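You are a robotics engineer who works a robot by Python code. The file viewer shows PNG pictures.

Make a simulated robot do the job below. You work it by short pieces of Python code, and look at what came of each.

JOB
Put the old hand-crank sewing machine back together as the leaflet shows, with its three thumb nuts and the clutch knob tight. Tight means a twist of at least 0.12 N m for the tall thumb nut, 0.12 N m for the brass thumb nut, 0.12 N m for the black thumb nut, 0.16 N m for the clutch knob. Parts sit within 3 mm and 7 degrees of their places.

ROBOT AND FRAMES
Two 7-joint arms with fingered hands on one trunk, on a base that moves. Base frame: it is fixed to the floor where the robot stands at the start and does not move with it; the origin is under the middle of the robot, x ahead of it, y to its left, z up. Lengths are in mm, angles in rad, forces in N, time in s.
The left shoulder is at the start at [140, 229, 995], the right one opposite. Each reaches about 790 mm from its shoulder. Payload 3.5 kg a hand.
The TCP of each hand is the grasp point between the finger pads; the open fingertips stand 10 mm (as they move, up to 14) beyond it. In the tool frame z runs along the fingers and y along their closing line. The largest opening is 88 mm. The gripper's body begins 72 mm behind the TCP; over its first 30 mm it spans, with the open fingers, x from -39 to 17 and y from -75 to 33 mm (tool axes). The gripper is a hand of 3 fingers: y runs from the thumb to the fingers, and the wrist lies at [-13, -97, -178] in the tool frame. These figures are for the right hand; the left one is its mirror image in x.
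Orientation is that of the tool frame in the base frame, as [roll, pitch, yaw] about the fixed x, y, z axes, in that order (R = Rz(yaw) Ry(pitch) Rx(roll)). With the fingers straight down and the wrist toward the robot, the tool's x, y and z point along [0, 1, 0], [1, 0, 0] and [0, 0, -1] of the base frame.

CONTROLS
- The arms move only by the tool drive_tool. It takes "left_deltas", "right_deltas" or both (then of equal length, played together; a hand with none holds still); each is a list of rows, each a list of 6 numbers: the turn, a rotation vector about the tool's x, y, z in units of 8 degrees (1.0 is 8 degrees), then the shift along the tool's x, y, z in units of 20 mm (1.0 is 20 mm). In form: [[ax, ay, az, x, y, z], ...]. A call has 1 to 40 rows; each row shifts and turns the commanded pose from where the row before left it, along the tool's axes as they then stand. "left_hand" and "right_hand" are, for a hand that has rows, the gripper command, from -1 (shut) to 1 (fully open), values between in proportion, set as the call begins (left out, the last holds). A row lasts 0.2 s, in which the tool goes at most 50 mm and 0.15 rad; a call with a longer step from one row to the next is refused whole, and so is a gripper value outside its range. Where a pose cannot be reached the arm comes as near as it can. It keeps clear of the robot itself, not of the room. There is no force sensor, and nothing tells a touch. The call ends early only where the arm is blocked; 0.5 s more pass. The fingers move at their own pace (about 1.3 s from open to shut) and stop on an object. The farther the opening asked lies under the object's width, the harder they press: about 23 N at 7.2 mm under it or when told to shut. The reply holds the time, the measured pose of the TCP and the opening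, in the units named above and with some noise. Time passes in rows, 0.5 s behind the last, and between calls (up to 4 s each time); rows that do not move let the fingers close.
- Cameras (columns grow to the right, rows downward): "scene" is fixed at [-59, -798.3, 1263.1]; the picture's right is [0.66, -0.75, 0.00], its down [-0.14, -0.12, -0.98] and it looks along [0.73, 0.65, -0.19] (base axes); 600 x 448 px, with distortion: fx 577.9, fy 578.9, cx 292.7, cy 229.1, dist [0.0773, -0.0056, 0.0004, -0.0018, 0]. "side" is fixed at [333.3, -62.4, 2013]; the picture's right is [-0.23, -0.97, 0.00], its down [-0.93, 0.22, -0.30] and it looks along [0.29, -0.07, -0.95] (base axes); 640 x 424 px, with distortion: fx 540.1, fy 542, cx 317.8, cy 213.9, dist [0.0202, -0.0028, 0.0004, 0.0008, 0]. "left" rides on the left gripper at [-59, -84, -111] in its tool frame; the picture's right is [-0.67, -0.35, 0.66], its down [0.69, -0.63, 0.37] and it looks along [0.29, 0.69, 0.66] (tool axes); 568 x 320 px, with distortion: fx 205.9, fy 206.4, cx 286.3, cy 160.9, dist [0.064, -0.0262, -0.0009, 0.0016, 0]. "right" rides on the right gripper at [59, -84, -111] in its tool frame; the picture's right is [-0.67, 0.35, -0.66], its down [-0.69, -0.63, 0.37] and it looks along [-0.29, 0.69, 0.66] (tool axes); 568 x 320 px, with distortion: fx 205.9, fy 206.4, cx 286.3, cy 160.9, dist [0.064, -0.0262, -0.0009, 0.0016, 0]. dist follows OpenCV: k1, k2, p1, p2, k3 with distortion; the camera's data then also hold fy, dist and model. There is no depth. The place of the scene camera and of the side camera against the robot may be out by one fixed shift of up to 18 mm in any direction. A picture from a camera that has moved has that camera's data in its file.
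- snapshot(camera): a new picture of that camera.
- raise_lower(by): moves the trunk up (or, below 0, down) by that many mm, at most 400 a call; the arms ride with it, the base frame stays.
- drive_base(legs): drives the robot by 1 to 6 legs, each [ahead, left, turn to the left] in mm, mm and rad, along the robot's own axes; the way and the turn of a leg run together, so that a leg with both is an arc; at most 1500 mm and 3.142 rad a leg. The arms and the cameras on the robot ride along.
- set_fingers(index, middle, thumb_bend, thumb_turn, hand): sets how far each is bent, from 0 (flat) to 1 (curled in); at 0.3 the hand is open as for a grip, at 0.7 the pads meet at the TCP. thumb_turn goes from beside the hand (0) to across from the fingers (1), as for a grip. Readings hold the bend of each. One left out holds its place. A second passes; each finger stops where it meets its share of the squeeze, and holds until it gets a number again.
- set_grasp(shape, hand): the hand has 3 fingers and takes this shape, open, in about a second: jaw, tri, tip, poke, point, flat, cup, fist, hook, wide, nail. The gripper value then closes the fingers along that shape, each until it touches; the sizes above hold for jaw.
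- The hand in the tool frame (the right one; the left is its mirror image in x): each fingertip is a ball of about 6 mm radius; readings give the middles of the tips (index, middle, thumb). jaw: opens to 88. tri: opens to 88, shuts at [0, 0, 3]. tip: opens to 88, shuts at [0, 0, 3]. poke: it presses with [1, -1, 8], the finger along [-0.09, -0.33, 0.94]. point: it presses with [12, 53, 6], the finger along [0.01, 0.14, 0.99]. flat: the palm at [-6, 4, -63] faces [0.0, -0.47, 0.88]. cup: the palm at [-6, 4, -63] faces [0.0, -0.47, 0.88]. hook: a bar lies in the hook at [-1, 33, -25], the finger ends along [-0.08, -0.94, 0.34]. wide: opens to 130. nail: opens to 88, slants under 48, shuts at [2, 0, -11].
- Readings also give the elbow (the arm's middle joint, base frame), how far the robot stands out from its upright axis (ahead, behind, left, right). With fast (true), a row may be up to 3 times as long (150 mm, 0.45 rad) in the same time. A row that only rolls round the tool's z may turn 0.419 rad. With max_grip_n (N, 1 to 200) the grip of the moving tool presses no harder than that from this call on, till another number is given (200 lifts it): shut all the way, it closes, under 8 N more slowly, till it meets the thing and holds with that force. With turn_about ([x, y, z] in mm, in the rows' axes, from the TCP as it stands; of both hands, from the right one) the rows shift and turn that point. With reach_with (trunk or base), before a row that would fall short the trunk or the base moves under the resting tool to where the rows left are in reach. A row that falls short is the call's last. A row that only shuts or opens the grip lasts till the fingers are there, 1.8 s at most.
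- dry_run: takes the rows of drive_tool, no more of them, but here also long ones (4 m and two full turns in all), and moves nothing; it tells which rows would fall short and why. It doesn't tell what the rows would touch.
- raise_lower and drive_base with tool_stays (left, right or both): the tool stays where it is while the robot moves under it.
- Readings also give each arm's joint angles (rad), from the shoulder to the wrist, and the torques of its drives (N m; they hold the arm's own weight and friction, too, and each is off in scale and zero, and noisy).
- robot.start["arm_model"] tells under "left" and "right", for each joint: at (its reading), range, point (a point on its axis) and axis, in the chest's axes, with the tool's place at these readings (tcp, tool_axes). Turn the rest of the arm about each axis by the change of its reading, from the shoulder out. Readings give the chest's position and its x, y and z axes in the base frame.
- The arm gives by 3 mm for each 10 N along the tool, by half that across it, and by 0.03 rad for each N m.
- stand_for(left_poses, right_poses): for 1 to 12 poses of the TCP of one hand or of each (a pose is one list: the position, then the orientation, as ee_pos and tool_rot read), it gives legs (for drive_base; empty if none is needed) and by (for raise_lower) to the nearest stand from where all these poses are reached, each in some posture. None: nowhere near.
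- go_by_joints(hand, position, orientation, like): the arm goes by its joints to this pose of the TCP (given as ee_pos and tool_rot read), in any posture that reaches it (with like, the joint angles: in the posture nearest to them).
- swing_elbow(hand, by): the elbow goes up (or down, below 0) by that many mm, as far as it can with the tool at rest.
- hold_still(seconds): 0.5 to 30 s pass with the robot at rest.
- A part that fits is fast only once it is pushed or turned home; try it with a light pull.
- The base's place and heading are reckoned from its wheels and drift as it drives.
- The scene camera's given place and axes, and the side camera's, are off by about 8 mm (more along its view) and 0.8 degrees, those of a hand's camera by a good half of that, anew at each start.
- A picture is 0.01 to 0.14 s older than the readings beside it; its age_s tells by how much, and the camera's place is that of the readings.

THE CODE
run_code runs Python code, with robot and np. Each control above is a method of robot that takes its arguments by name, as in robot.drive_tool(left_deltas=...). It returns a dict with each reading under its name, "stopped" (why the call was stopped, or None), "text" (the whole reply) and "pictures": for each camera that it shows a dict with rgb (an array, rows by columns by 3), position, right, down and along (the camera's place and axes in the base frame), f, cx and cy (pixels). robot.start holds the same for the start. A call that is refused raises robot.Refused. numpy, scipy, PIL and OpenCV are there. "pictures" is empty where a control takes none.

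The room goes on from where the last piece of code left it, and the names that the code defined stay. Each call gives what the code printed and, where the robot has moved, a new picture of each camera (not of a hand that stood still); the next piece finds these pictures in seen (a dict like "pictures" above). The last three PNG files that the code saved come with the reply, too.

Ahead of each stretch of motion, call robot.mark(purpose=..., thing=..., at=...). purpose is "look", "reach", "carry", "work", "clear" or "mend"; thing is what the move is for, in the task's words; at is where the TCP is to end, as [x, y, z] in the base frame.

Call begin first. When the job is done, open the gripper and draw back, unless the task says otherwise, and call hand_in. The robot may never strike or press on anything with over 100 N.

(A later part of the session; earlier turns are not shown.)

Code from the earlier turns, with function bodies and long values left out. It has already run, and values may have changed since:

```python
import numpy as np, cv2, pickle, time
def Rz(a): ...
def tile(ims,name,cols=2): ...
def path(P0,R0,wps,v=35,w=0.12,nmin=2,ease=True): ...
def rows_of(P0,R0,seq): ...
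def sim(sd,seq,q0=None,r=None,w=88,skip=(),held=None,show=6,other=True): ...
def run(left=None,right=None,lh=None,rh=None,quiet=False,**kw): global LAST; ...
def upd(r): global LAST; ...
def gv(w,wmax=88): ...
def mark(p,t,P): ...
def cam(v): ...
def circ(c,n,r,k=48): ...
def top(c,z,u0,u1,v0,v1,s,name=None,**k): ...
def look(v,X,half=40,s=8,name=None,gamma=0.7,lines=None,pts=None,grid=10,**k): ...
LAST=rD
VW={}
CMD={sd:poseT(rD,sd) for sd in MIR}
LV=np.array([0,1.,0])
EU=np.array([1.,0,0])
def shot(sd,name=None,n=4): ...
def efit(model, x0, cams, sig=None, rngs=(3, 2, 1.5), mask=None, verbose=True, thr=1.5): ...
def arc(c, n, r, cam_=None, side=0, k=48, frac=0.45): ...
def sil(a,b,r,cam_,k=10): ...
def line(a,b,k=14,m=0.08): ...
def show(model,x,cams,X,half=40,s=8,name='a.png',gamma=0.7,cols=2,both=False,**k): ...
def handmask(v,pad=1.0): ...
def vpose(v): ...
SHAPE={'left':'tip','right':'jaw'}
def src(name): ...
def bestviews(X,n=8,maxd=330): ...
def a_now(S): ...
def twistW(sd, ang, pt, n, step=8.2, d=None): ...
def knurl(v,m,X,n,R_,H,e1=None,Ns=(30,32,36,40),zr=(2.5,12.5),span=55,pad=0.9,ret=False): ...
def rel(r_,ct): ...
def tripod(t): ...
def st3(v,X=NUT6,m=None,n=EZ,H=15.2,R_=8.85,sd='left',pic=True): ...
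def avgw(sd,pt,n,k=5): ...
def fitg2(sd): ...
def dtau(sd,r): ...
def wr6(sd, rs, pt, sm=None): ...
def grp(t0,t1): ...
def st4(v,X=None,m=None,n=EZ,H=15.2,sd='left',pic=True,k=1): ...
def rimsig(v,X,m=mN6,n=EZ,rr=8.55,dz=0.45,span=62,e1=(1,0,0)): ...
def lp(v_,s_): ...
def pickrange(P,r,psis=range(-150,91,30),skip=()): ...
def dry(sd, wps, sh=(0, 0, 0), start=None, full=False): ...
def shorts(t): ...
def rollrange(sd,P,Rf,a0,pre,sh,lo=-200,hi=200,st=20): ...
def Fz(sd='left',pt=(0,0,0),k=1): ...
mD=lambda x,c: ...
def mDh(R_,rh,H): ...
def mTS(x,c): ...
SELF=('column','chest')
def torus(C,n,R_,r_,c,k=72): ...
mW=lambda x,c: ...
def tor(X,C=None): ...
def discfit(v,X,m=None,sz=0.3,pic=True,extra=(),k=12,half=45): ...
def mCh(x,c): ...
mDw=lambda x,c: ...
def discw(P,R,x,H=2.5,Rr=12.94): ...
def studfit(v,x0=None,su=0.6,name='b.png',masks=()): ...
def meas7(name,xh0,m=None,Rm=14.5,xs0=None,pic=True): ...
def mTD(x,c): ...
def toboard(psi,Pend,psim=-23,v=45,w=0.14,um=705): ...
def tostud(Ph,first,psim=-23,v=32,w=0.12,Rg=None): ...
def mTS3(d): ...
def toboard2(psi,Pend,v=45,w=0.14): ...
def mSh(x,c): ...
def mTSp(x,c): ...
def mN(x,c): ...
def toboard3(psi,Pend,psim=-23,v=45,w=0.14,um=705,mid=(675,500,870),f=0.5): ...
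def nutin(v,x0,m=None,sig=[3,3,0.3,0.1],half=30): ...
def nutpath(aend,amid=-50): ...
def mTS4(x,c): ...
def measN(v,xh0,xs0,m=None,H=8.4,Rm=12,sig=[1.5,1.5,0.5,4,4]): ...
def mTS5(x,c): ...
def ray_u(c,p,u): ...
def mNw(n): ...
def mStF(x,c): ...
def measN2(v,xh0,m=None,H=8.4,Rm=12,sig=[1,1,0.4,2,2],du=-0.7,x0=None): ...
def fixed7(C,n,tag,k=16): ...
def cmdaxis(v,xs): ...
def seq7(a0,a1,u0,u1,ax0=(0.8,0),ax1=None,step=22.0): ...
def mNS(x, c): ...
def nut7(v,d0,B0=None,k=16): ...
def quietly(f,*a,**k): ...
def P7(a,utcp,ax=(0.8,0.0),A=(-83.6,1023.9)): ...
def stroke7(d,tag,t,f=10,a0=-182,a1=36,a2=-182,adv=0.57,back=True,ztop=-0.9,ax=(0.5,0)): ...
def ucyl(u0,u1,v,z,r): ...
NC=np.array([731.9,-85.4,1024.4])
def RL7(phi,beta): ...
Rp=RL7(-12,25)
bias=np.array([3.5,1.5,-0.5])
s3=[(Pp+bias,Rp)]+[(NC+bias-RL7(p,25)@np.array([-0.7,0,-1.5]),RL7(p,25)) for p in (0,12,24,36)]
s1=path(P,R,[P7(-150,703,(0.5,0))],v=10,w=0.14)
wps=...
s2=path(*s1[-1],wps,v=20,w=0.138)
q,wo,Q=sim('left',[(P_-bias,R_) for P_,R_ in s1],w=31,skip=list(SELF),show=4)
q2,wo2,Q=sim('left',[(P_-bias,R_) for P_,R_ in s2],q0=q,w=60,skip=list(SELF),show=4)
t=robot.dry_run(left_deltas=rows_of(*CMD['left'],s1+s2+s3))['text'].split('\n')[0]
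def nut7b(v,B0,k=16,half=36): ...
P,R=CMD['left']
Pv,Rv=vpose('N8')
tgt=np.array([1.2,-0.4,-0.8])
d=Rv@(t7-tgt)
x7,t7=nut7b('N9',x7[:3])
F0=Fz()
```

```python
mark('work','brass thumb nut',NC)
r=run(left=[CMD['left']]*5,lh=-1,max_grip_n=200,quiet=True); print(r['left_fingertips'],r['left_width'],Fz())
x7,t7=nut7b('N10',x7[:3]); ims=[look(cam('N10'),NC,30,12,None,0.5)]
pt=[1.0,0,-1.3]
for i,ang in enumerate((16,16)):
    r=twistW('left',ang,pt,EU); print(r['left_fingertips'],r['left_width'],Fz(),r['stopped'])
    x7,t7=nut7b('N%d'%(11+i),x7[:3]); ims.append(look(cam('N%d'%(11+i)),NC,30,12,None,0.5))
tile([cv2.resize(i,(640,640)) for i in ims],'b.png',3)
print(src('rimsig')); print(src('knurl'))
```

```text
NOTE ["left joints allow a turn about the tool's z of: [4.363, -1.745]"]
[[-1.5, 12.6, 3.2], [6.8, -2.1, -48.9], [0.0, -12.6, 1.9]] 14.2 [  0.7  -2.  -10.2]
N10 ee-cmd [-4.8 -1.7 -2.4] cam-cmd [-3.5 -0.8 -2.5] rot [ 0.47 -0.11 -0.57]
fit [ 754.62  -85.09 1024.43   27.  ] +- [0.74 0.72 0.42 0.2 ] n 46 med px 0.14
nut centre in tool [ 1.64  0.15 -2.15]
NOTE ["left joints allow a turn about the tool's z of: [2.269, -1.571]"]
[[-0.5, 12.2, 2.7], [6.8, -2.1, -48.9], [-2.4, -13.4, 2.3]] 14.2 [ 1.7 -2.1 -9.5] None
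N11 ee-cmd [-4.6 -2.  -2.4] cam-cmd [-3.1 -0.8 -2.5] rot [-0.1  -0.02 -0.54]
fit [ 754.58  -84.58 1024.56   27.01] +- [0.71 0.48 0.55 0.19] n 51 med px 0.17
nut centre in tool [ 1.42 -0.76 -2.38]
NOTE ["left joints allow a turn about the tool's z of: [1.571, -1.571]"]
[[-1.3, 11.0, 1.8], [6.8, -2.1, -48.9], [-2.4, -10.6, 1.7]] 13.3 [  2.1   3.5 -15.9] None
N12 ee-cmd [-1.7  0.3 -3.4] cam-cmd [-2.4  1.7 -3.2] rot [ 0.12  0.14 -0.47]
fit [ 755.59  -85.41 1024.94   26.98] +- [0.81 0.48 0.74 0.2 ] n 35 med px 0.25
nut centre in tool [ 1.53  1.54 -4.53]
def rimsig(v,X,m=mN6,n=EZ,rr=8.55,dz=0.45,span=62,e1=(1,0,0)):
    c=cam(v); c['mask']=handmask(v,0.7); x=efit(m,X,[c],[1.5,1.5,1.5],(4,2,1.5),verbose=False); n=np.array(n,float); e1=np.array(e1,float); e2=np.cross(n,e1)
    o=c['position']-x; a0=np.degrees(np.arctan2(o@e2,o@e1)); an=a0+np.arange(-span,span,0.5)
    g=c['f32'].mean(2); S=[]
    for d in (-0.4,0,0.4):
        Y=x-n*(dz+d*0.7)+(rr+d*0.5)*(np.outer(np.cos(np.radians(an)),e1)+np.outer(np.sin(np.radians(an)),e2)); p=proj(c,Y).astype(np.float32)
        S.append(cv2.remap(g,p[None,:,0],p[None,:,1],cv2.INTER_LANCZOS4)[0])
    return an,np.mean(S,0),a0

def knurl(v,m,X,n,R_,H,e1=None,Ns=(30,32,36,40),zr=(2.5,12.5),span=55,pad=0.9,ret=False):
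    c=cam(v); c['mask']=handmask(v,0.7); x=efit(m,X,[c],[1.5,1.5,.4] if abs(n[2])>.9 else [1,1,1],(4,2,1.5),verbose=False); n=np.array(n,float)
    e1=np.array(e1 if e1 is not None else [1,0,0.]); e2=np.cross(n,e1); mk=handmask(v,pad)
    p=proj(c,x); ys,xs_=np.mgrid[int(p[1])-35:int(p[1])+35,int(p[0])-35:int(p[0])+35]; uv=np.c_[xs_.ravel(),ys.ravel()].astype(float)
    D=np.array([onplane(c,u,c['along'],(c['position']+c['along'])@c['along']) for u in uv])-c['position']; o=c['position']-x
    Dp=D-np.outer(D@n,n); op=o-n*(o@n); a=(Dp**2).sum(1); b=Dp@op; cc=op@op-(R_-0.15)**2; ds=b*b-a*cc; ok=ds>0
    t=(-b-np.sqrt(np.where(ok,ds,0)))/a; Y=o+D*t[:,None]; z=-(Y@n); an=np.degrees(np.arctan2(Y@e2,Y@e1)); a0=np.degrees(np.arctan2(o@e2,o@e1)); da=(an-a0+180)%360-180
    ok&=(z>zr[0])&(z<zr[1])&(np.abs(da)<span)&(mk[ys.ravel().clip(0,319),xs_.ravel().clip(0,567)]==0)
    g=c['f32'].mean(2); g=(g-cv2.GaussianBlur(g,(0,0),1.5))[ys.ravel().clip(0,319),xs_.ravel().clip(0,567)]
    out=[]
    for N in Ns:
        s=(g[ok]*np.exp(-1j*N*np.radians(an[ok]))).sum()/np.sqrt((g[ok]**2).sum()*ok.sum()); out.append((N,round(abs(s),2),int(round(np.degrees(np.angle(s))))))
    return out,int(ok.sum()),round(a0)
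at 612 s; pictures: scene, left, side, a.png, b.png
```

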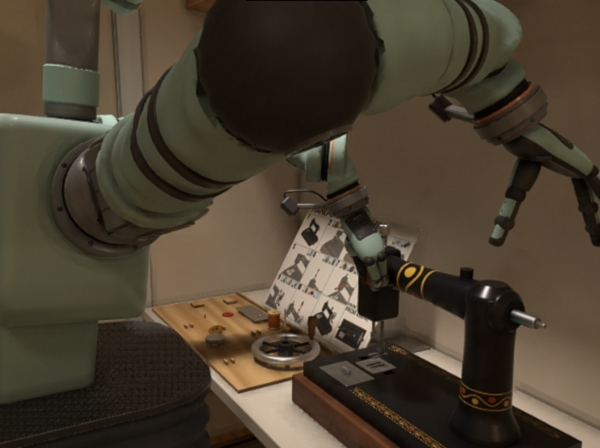

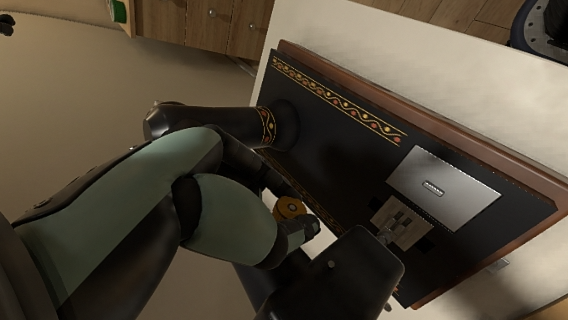

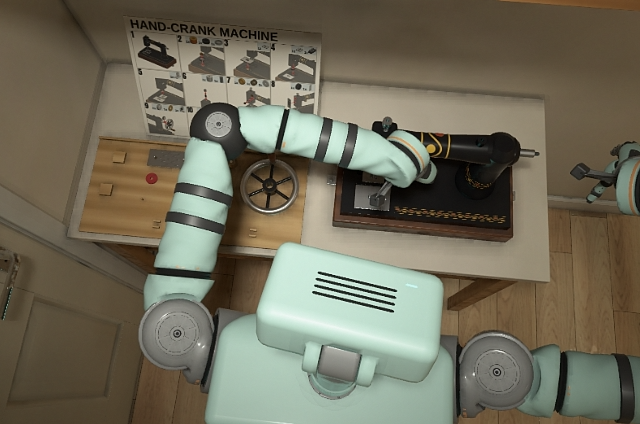

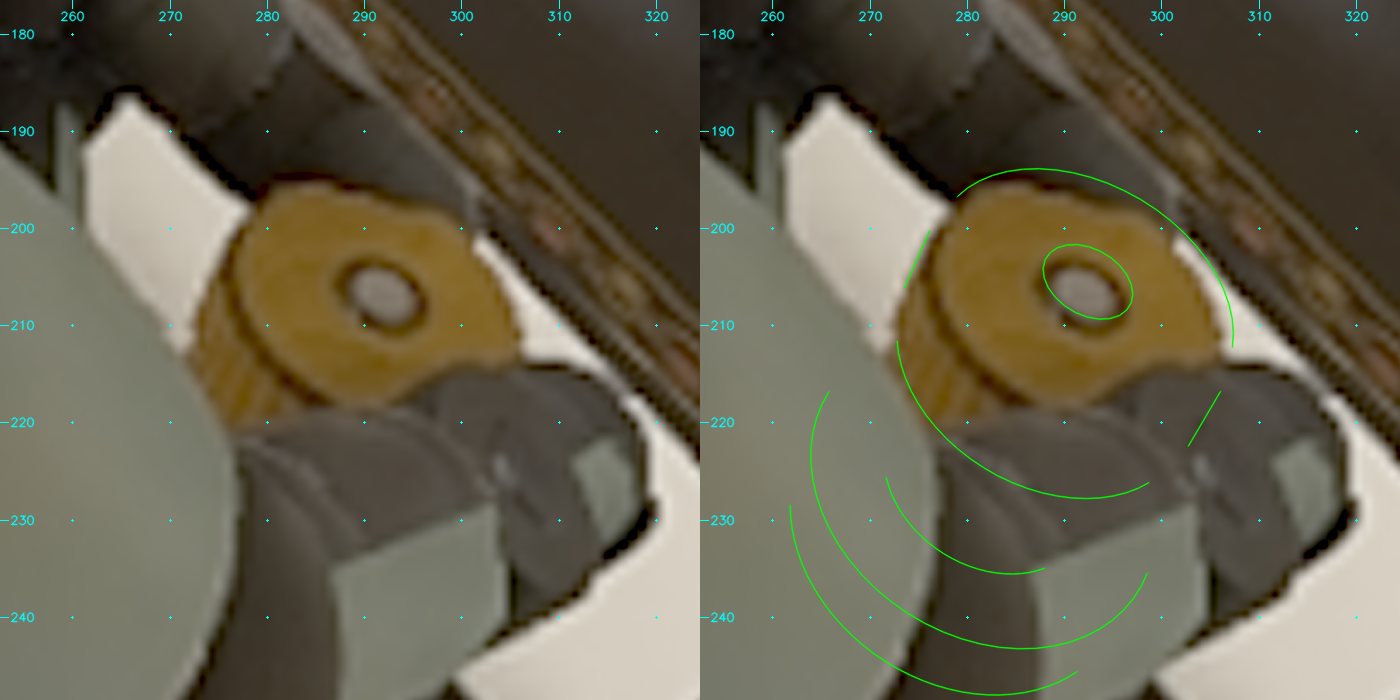

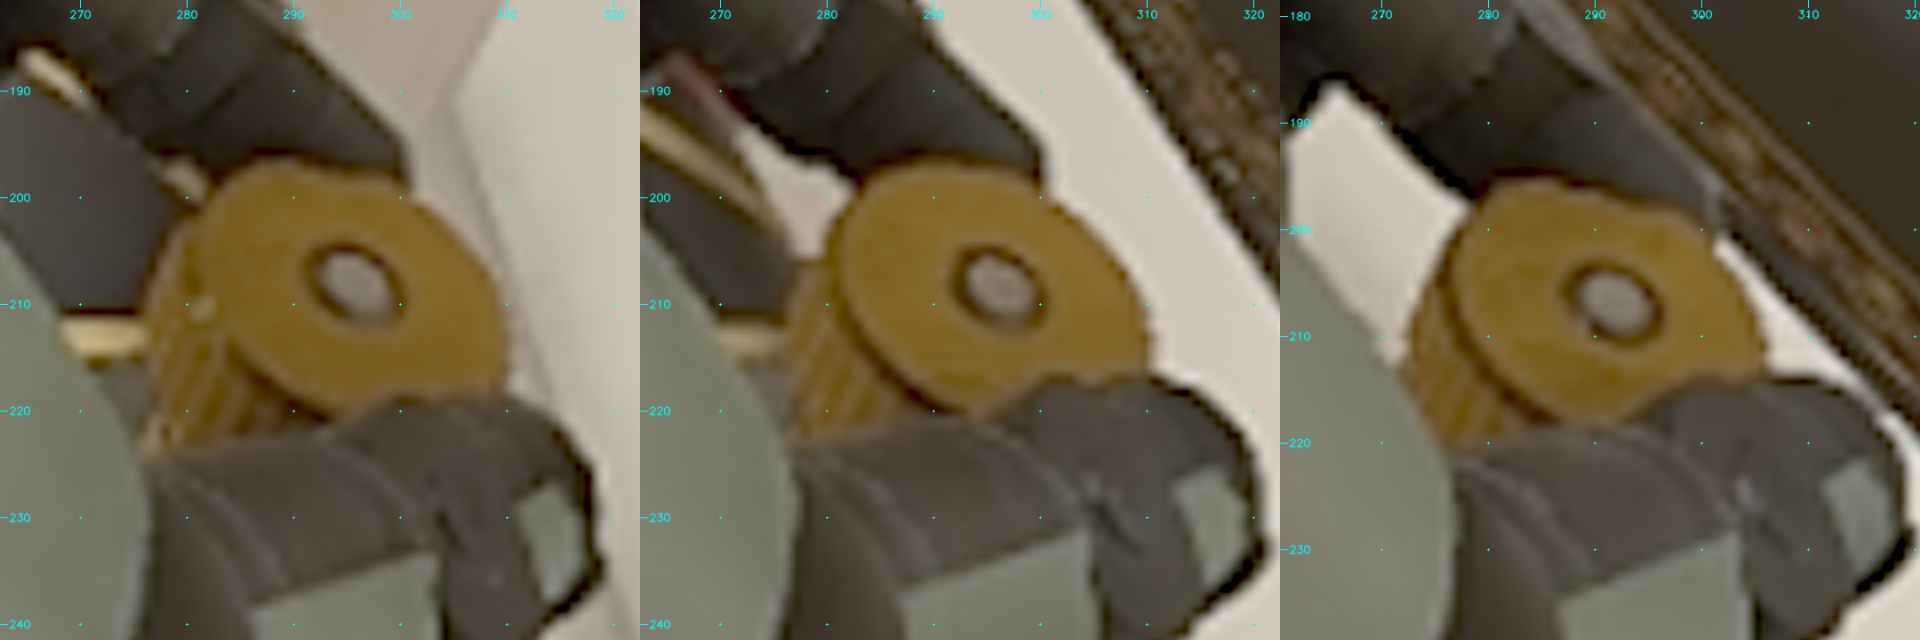

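```python
mNw7=lambda x,c:[circ(x[:3],EU,3.15,24),arc(x[:3]+[0.5,0,0],EU,10.5,c,-1),arc(x[:3]+[8.4,0,0],EU,10.6,c,1,frac=0.35)]+sil(x[:3]+[1.2,0,0],x[:3]+[8,0,0],10.9,c,10)
for v in ('N8','N9','N10','N11','N12'):
    print(v,knurl(v,mNw7,np.array([727.7,-85.0,1024.6]),-EU,10.9,8.4,e1=[0,1,0],Ns=(28,30,32,34,36,38,40,44),zr=(1.8,7.6),span=65,pad=0.75))
```

```text
N8 ([(28, np.float64(0.21), -108), (30, np.float64(0.22), -66), (32, np.float64(0.02), -59), (34, np.float64(0.13), -108), (36, np.float64(0.1), -11), (38, np.float64(0.05), 33), (40, np.float64(0.06), 20), (44, np.float64(0.04), 65)], 175, -39)
N9 ([(28, np.float64(0.13), -73), (30, np.float64(0.18), -40), (32, np.float64(0.11), -60), (34, np.float64(0.16), -86), (36, np.float64(0.16), -74), (38, np.float64(0.1), -50), (40, np.float64(0.09), -25), (44, np.float64(0.04), -82)], 207, -33)
N10 ([(28, np.float64(0.37), 166), (30, np.float64(0.47), -44), (32, np.float64(0.47), 96), (34, np.float64(0.39), -131), (36, np.float64(0.3), -6), (38, np.float64(0.23), 122), (40, np.float64(0.19), -89), (44, np.float64(0.17), -115)], 57, -33)
N11 ([(28, np.float64(0.39), -145), (30, np.float64(0.44), 29), (32, np.float64(0.42), -165), (34, np.float64(0.39), -4), (36, np.float64(0.36), 160), (38, np.float64(0.3), -29), (40, np.float64(0.23), 151), (44, np.float64(0.11), -166)], 52, -49)
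N12 ([(28, np.float64(0.16), 148), (30, np.float64(0.23), 1), (32, np.float64(0.2), -158), (34, np.float64(0.11), 16), (36, np.float64(0.11), 162), (38, np.float64(0.12), -7), (40, np.float64(0.07), -140), (44, np.float64(0.11), 38)], 75, -63)
at 612 s; pictures: none, as the robot has not moved
```

```python
r=twistW('left',6,[1.5,0,-3.5],EU); print(r['left_fingertips'],r['left_width'],Fz(),r['stopped'])
shot('left','N13',24); VW['N12b']=VW['N12']
for v in ('N12','N13'):
    print(v,knurl(v,mNw7,np.array([727.7,-85.0,1024.6]),-EU,10.9,8.4,e1=[0,1,0],Ns=(28,30,32),zr=(1.8,7.6),span=65,pad=0.75))
tile([look(cam(v),NC,24,15,None,0.6,sharp=1.0) for v in ('N12','N13')],'a.png',2)
```

```text
NOTE ["left joints allow a turn about the tool's z of: [1.222, -1.222]"]
[[0.2, 12.0, 3.0], [6.8, -2.1, -48.9], [-2.4, -10.6, 1.7]] 12.8 [  3.    0.8 -16.6] None
N13 ee-cmd [-1.7  0.4 -3.1] cam-cmd [-2.2  2.3 -3.6] rot [ 0.3   0.16 -0.28]
N12 ([(28, np.float64(0.16), 148), (30, np.float64(0.23), 1), (32, np.float64(0.2), -158)], 75, -63)
N13 ([(28, np.float64(0.08), -165), (30, np.float64(0.08), -33), (32, np.float64(0.18), 176)], 60, -70)
at 613 s; pictures: scene, left, side, a.png
```

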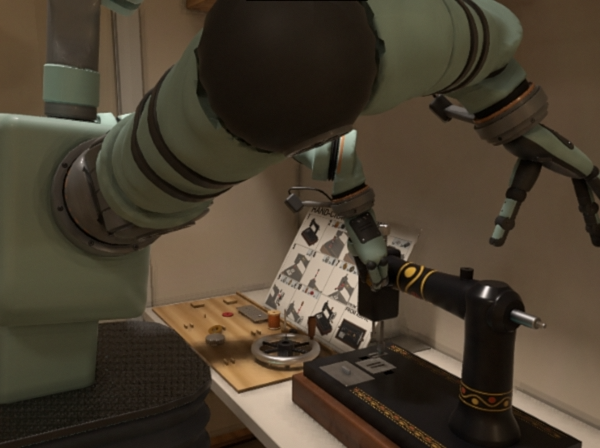

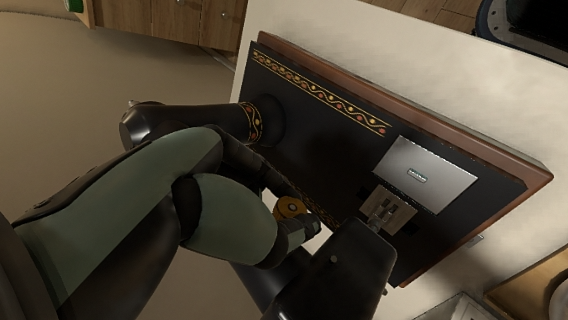

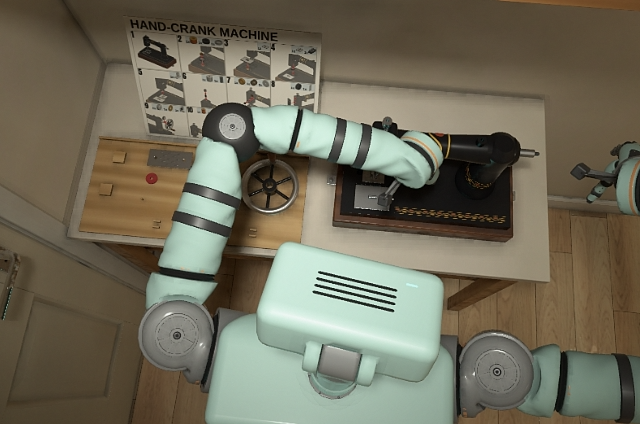

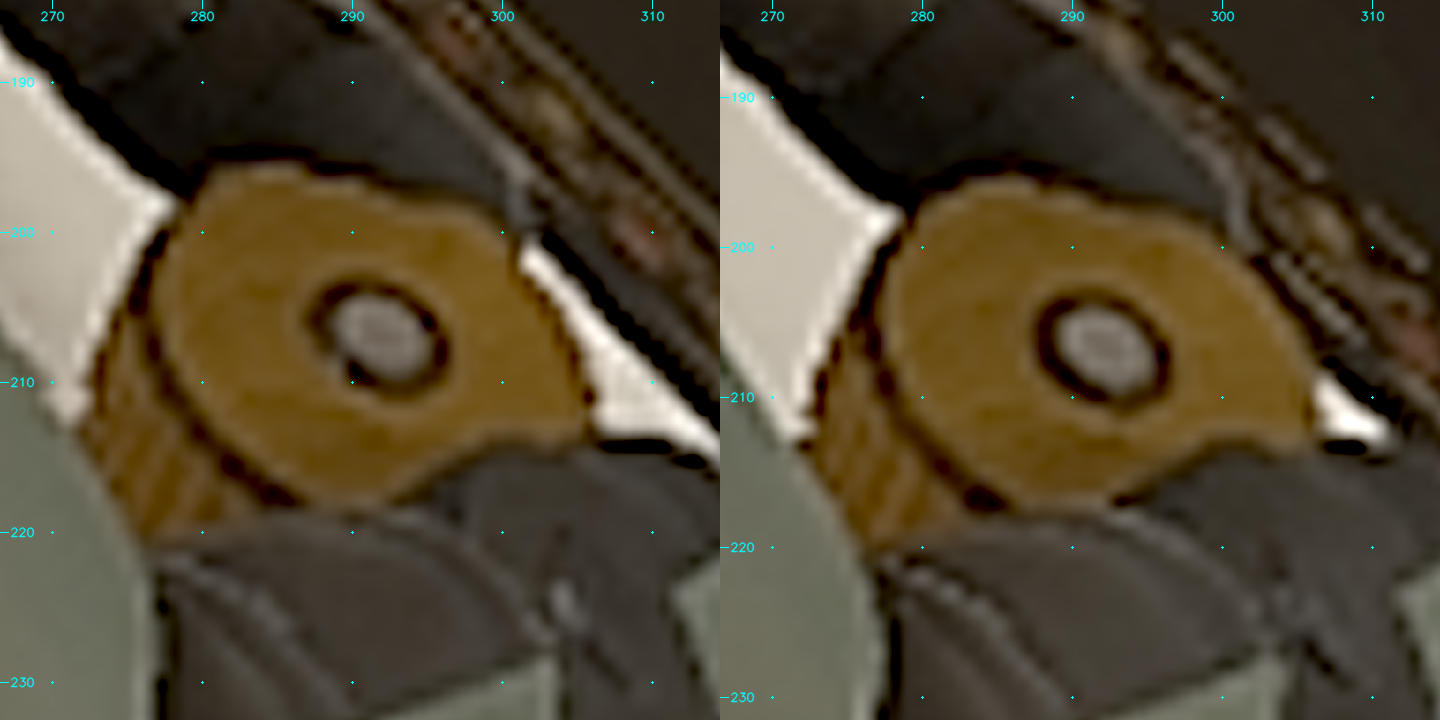

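```python
P,R=CMD['left']
mark('clear','brass thumb nut',P+R@np.array([0,0,-30.]))
r=run(left=[(P,R)],lh=gv(36),max_grip_n=30,quiet=True)
r=run(left=[(P+R@np.array([0,0,-d]),R) for d in (6,18,28,32)])
shot('left','N14',12)
look(cam('N14'),NC+[8,0,0],36,10,'b.png',0.5)
FP=np.array([798,455,799.]); bv=bestviews(FP,30,330); print(bv)
```

```text
NOTE ["left joints allow a turn about the tool's z of: [1.222, -1.222]"]
NOTE ["left joints allow a turn about the tool's z of: [1.222, -1.047]"]
left P [ 716.2  -97.6 1050.3] err [-5.7 -1.9 -0.2] rot [ 0.4 -0.  -0.3] w 37.9 q [ 1.95  0.31 -1.42  1.6   1.87 -1.47  0.39] elb [ 654.  204. 1282.] stop None
N14 ee-cmd [-5.7 -1.9 -0.2] cam-cmd [-4.8 -0.3 -2. ] rot [ 0.32 -0.02 -0.26]
[(146, 'L108', 73, 48), (146, 'L109', 73, 48), (147, 'L104', 75, 48), (147, 'L105', 75, 48), (148, 'L107', 75, 48), (155, 'L30', -41, 50), (161, 'L103', 74, 52), (167, 'L106', 74, 53), (168, 'L31', -40, 54), (176, 'L110', 74, 54), (177, 'L29', -41, 55), (213, 'LB', 1, 78), (219, 'M35', 8, 25), (219, 'M36', 8, 24), (219, 'M37', 8, 25), (237, 'M34', 7, 34), (244, 'M39', 19, 24), (246, 'M38', 18, 25), (249, 'M41', 19, 26), (253, 'L3', 17, 44), (253, 'M42', 19, 29), (257, 'M40', 20, 30), (303, 'L95', 79, 36)]
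at 616 s; pictures: scene, left, side, b.png
```

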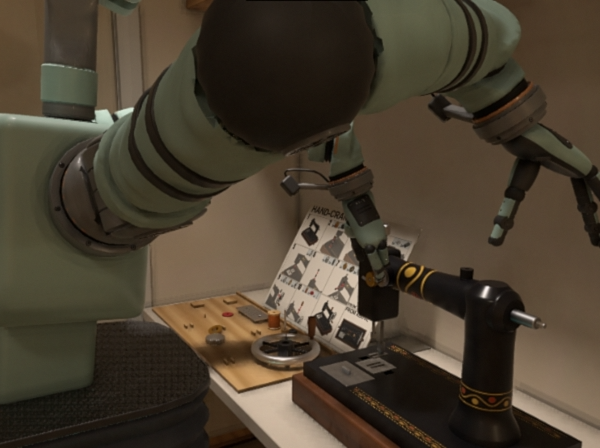

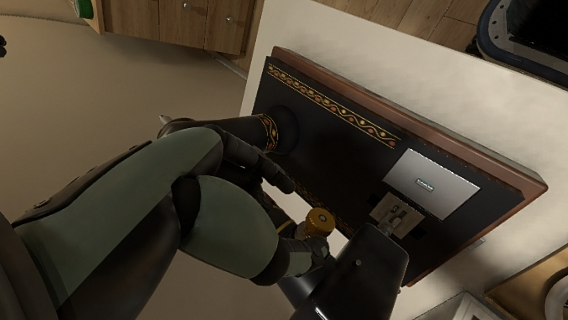

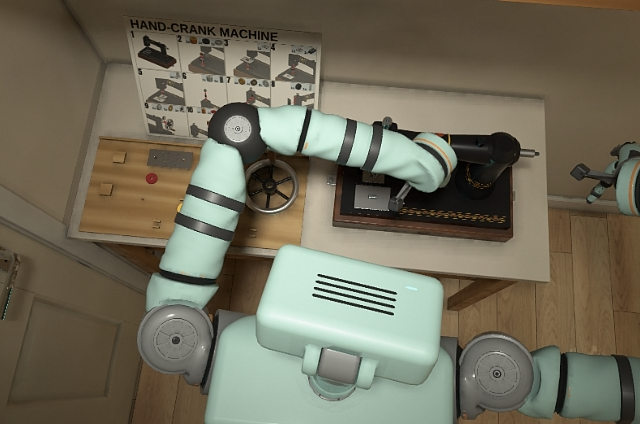

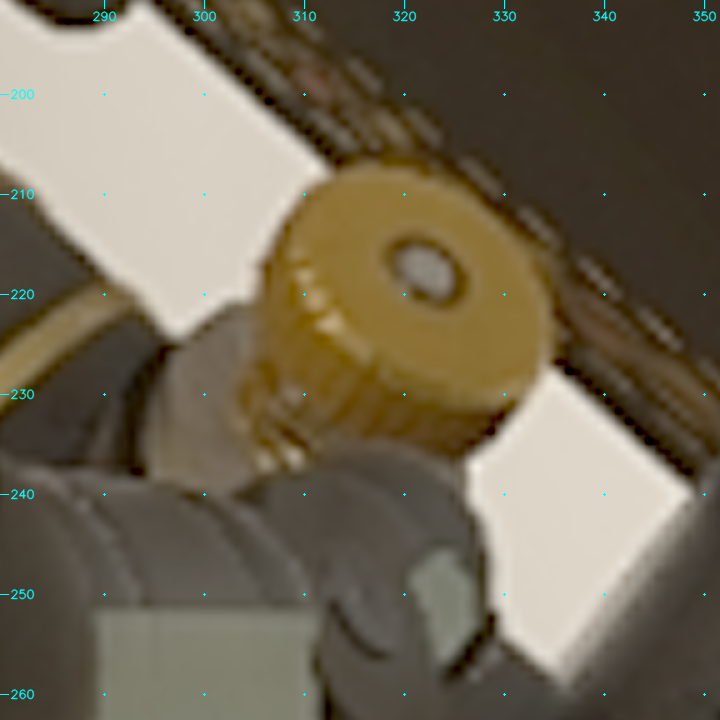

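```python
ims=[look(cam(k),FP,80,6,None,0.7) for k in ('L108','L30','LB','M35')]
tile(ims,'a.png',2)
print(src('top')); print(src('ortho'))
bl=bestviews(np.array([925,150,890.]),8,330); print(bl)
```

```text
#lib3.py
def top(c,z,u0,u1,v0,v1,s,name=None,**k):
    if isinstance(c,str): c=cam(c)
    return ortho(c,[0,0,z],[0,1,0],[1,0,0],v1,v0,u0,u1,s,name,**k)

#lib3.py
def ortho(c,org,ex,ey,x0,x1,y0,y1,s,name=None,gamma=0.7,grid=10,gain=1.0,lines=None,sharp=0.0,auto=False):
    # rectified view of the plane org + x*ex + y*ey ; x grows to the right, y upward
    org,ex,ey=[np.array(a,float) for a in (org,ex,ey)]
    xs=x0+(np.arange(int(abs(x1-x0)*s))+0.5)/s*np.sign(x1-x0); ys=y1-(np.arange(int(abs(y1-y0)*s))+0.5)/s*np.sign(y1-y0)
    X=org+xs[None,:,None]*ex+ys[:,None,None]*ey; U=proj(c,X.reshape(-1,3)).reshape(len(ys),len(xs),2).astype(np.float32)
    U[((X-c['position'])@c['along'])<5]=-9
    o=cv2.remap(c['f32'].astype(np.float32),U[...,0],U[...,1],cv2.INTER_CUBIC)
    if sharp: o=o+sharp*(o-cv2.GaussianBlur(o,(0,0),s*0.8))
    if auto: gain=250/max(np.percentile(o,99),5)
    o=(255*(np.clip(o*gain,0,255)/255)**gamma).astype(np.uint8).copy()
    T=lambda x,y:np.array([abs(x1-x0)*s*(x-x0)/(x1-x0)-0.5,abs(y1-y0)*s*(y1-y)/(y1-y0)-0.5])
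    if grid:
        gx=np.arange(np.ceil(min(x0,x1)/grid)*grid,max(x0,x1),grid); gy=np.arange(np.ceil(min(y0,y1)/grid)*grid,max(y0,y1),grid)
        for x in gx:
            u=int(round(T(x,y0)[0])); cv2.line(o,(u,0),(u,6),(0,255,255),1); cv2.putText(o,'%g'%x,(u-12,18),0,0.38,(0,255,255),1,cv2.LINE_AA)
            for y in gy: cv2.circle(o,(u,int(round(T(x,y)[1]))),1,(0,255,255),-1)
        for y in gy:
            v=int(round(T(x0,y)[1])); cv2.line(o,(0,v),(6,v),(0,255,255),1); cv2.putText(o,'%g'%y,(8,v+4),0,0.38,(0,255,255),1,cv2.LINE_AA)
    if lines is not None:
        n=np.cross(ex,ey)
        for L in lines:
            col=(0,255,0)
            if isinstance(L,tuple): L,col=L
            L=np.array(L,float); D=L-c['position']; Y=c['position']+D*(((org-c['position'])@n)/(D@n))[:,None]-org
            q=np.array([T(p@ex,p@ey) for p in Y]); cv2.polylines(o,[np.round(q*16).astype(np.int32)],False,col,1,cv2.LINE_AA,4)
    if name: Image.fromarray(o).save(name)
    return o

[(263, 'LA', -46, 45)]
at 616 s; pictures: a.png
```

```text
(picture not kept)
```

```python
ks=('L108','L103','L30','L29','LB','M35','L110')
ims=[top(k,799,765,832,395,515,7,None,gamma=0.7) for k in ('L108','L103','L29','LB')]
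tile(ims,'a.png',2)
FS=np.array([786.5,-5,1035.]); print(bestviews(FS,14,260)); print(bestviews(np.array([786.5,-5,963.6]),14,260))
```

```text
[(148, 'T17', -78, 56), (150, 'M47', -1, 9), (150, 'T16', -55, 55), (150, 'T32', -73, 56), (151, 'M30', -3, 9), (151, 'T15', -53, 55), (152, 'M32', -2, 9), (152, 'T13', -56, 53), (152, 'T14', -56, 53), (153, 'T31', -73, 55), (154, 'T33', -69, 54), (154, 'T34', -68, 54), (155, 'M48', -2, 8), (156, 'T36', -94, 52)]
[(42, 'L83', -90, 33), (43, 'L82', -91, 35), (53, 'L84', -91, 28), (53, 'L85', -91, 28), (55, 'L73', -89, 31), (56, 'L86', -91, 34), (57, 'L74', -89, 34), (59, 'L79', -86, 39), (59, 'L88', -88, 37), (59, 'L89', -88, 37), (59, 'L90', -90, 36), (60, 'L75', -89, 38), (60, 'L78', -87, 40), (60, 'L87', -86, 40)]
at 616 s; pictures: a.png
```

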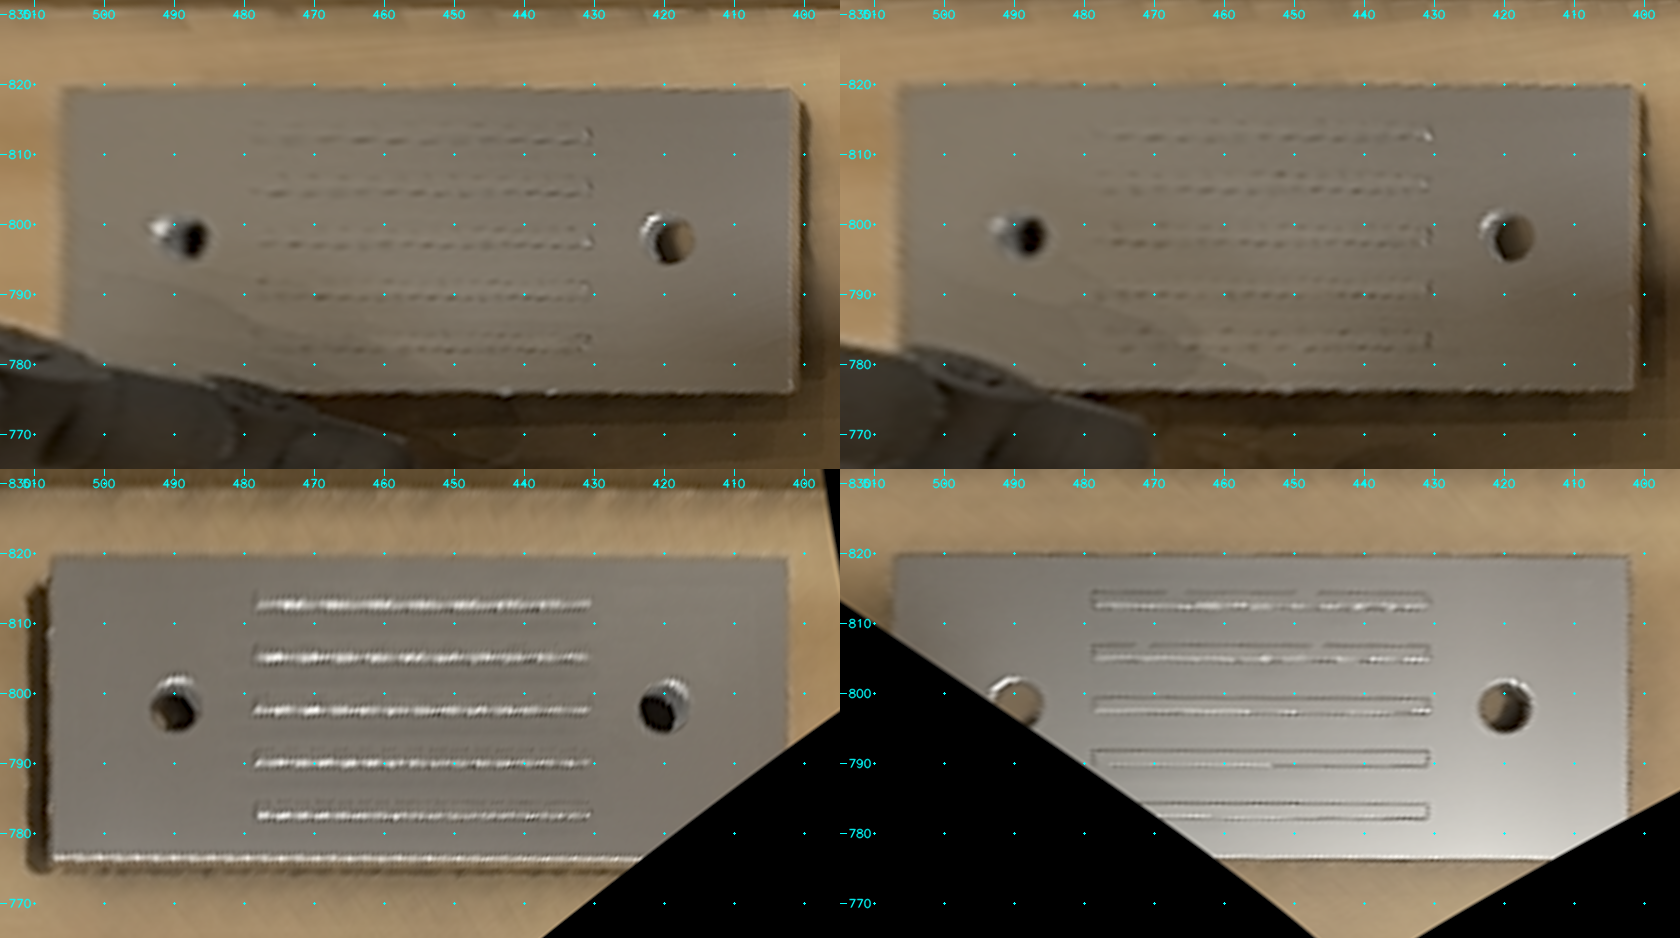

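```python
def plate_curves(C,Rm,c,L=104.4,W=43.0,D=70.0,rh=3.7,T=2.0):
    # Rm columns: long axis, short axis, outward normal; C centre of the outer face
    a,b,n=Rm.T; o=[]; e=c['position']-C
    for s in (-1,1):
        o.append(line(C+s*b*W/2-a*(L/2-2),C+s*b*W/2+a*(L/2-2),40)); o.append(line(C+s*a*L/2-b*(W/2-2),C+s*a*L/2+b*(W/2-2),18))
        o.append(circ(C+s*a*D/2,n,rh,24))
    return o
def mFP(x,c):
    Rm=Rz(x[3])@np.array([[0,-1,0],[1,0,0],[0,0,1.]]); return plate_curves(np.array(x[:3]),Rm,c,x[4],x[5],x[6],x[7])
ks=('L108','L103','L30','L29','LB','M35','L110'); cs=[cam(k) for k in ks]
for c,k in zip(cs,ks): c['mask']=handmask(k,1.1)
xFP=efit(mFP,[798,454.5,799,0,104.5,43,70,3.7],cs,[3,3,2,2,3,3,2,1],(3,2,1.5))
show(mFP,xFP,cs[:4],xFP[:3],90,5,'a.png')
def mFS(x,c):
    # stud (u,z,tip v), pin (u,z,tip v), radii
    A=np.array([x[0],x[2],x[1]]); B=np.array([x[3],x[5],x[4]])
    return sil(A-LV*12,A-LV*1.2,x[6],c,12)+[arc(A-LV*0.2,LV,x[6]-0.7,c,1 if (c['position']-A)[1]<0 else -1,16)]+sil(B-LV*8,B-LV*1.2,x[7],c,12)+[arc(B-LV*0.2,LV,x[7]-0.7,c,1 if (c['position']-B)[1]<0 else -1,16)]
ks2=('M47','M33','T17','T16','T36','T14','T8','M63'); cs2=[cam(k) for k in ks2]
for c,k in zip(cs2,ks2): c['mask']=handmask(k,1.1)
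ims=[look(c,FS,30,7.5,None,0.55,mFS([786.5,1035,3,786.7,963.6,-1.3,2.9,2.9],c)) for c in cs2]
tile(ims,'b.png',4)
ims=[look(c,np.array([786.7,-5,963.6]),30,7.5,None,0.55,mFS([786.5,1035,3,786.7,963.6,-1.3,2.9,2.9],c)) for c in cs2[:6]+[cam('L88'),cam('L73')]]
tile(ims,'c.png',4)
```

```text
fit [798.38 454.59 797.93  -0.2  106.57  44.04  70.19   3.33] +- [0.05 0.05 0.09 0.07 0.12 0.07 0.17 0.06] n 977 med px 0.25
at 616 s; pictures: a.png, b.png, c.png
```

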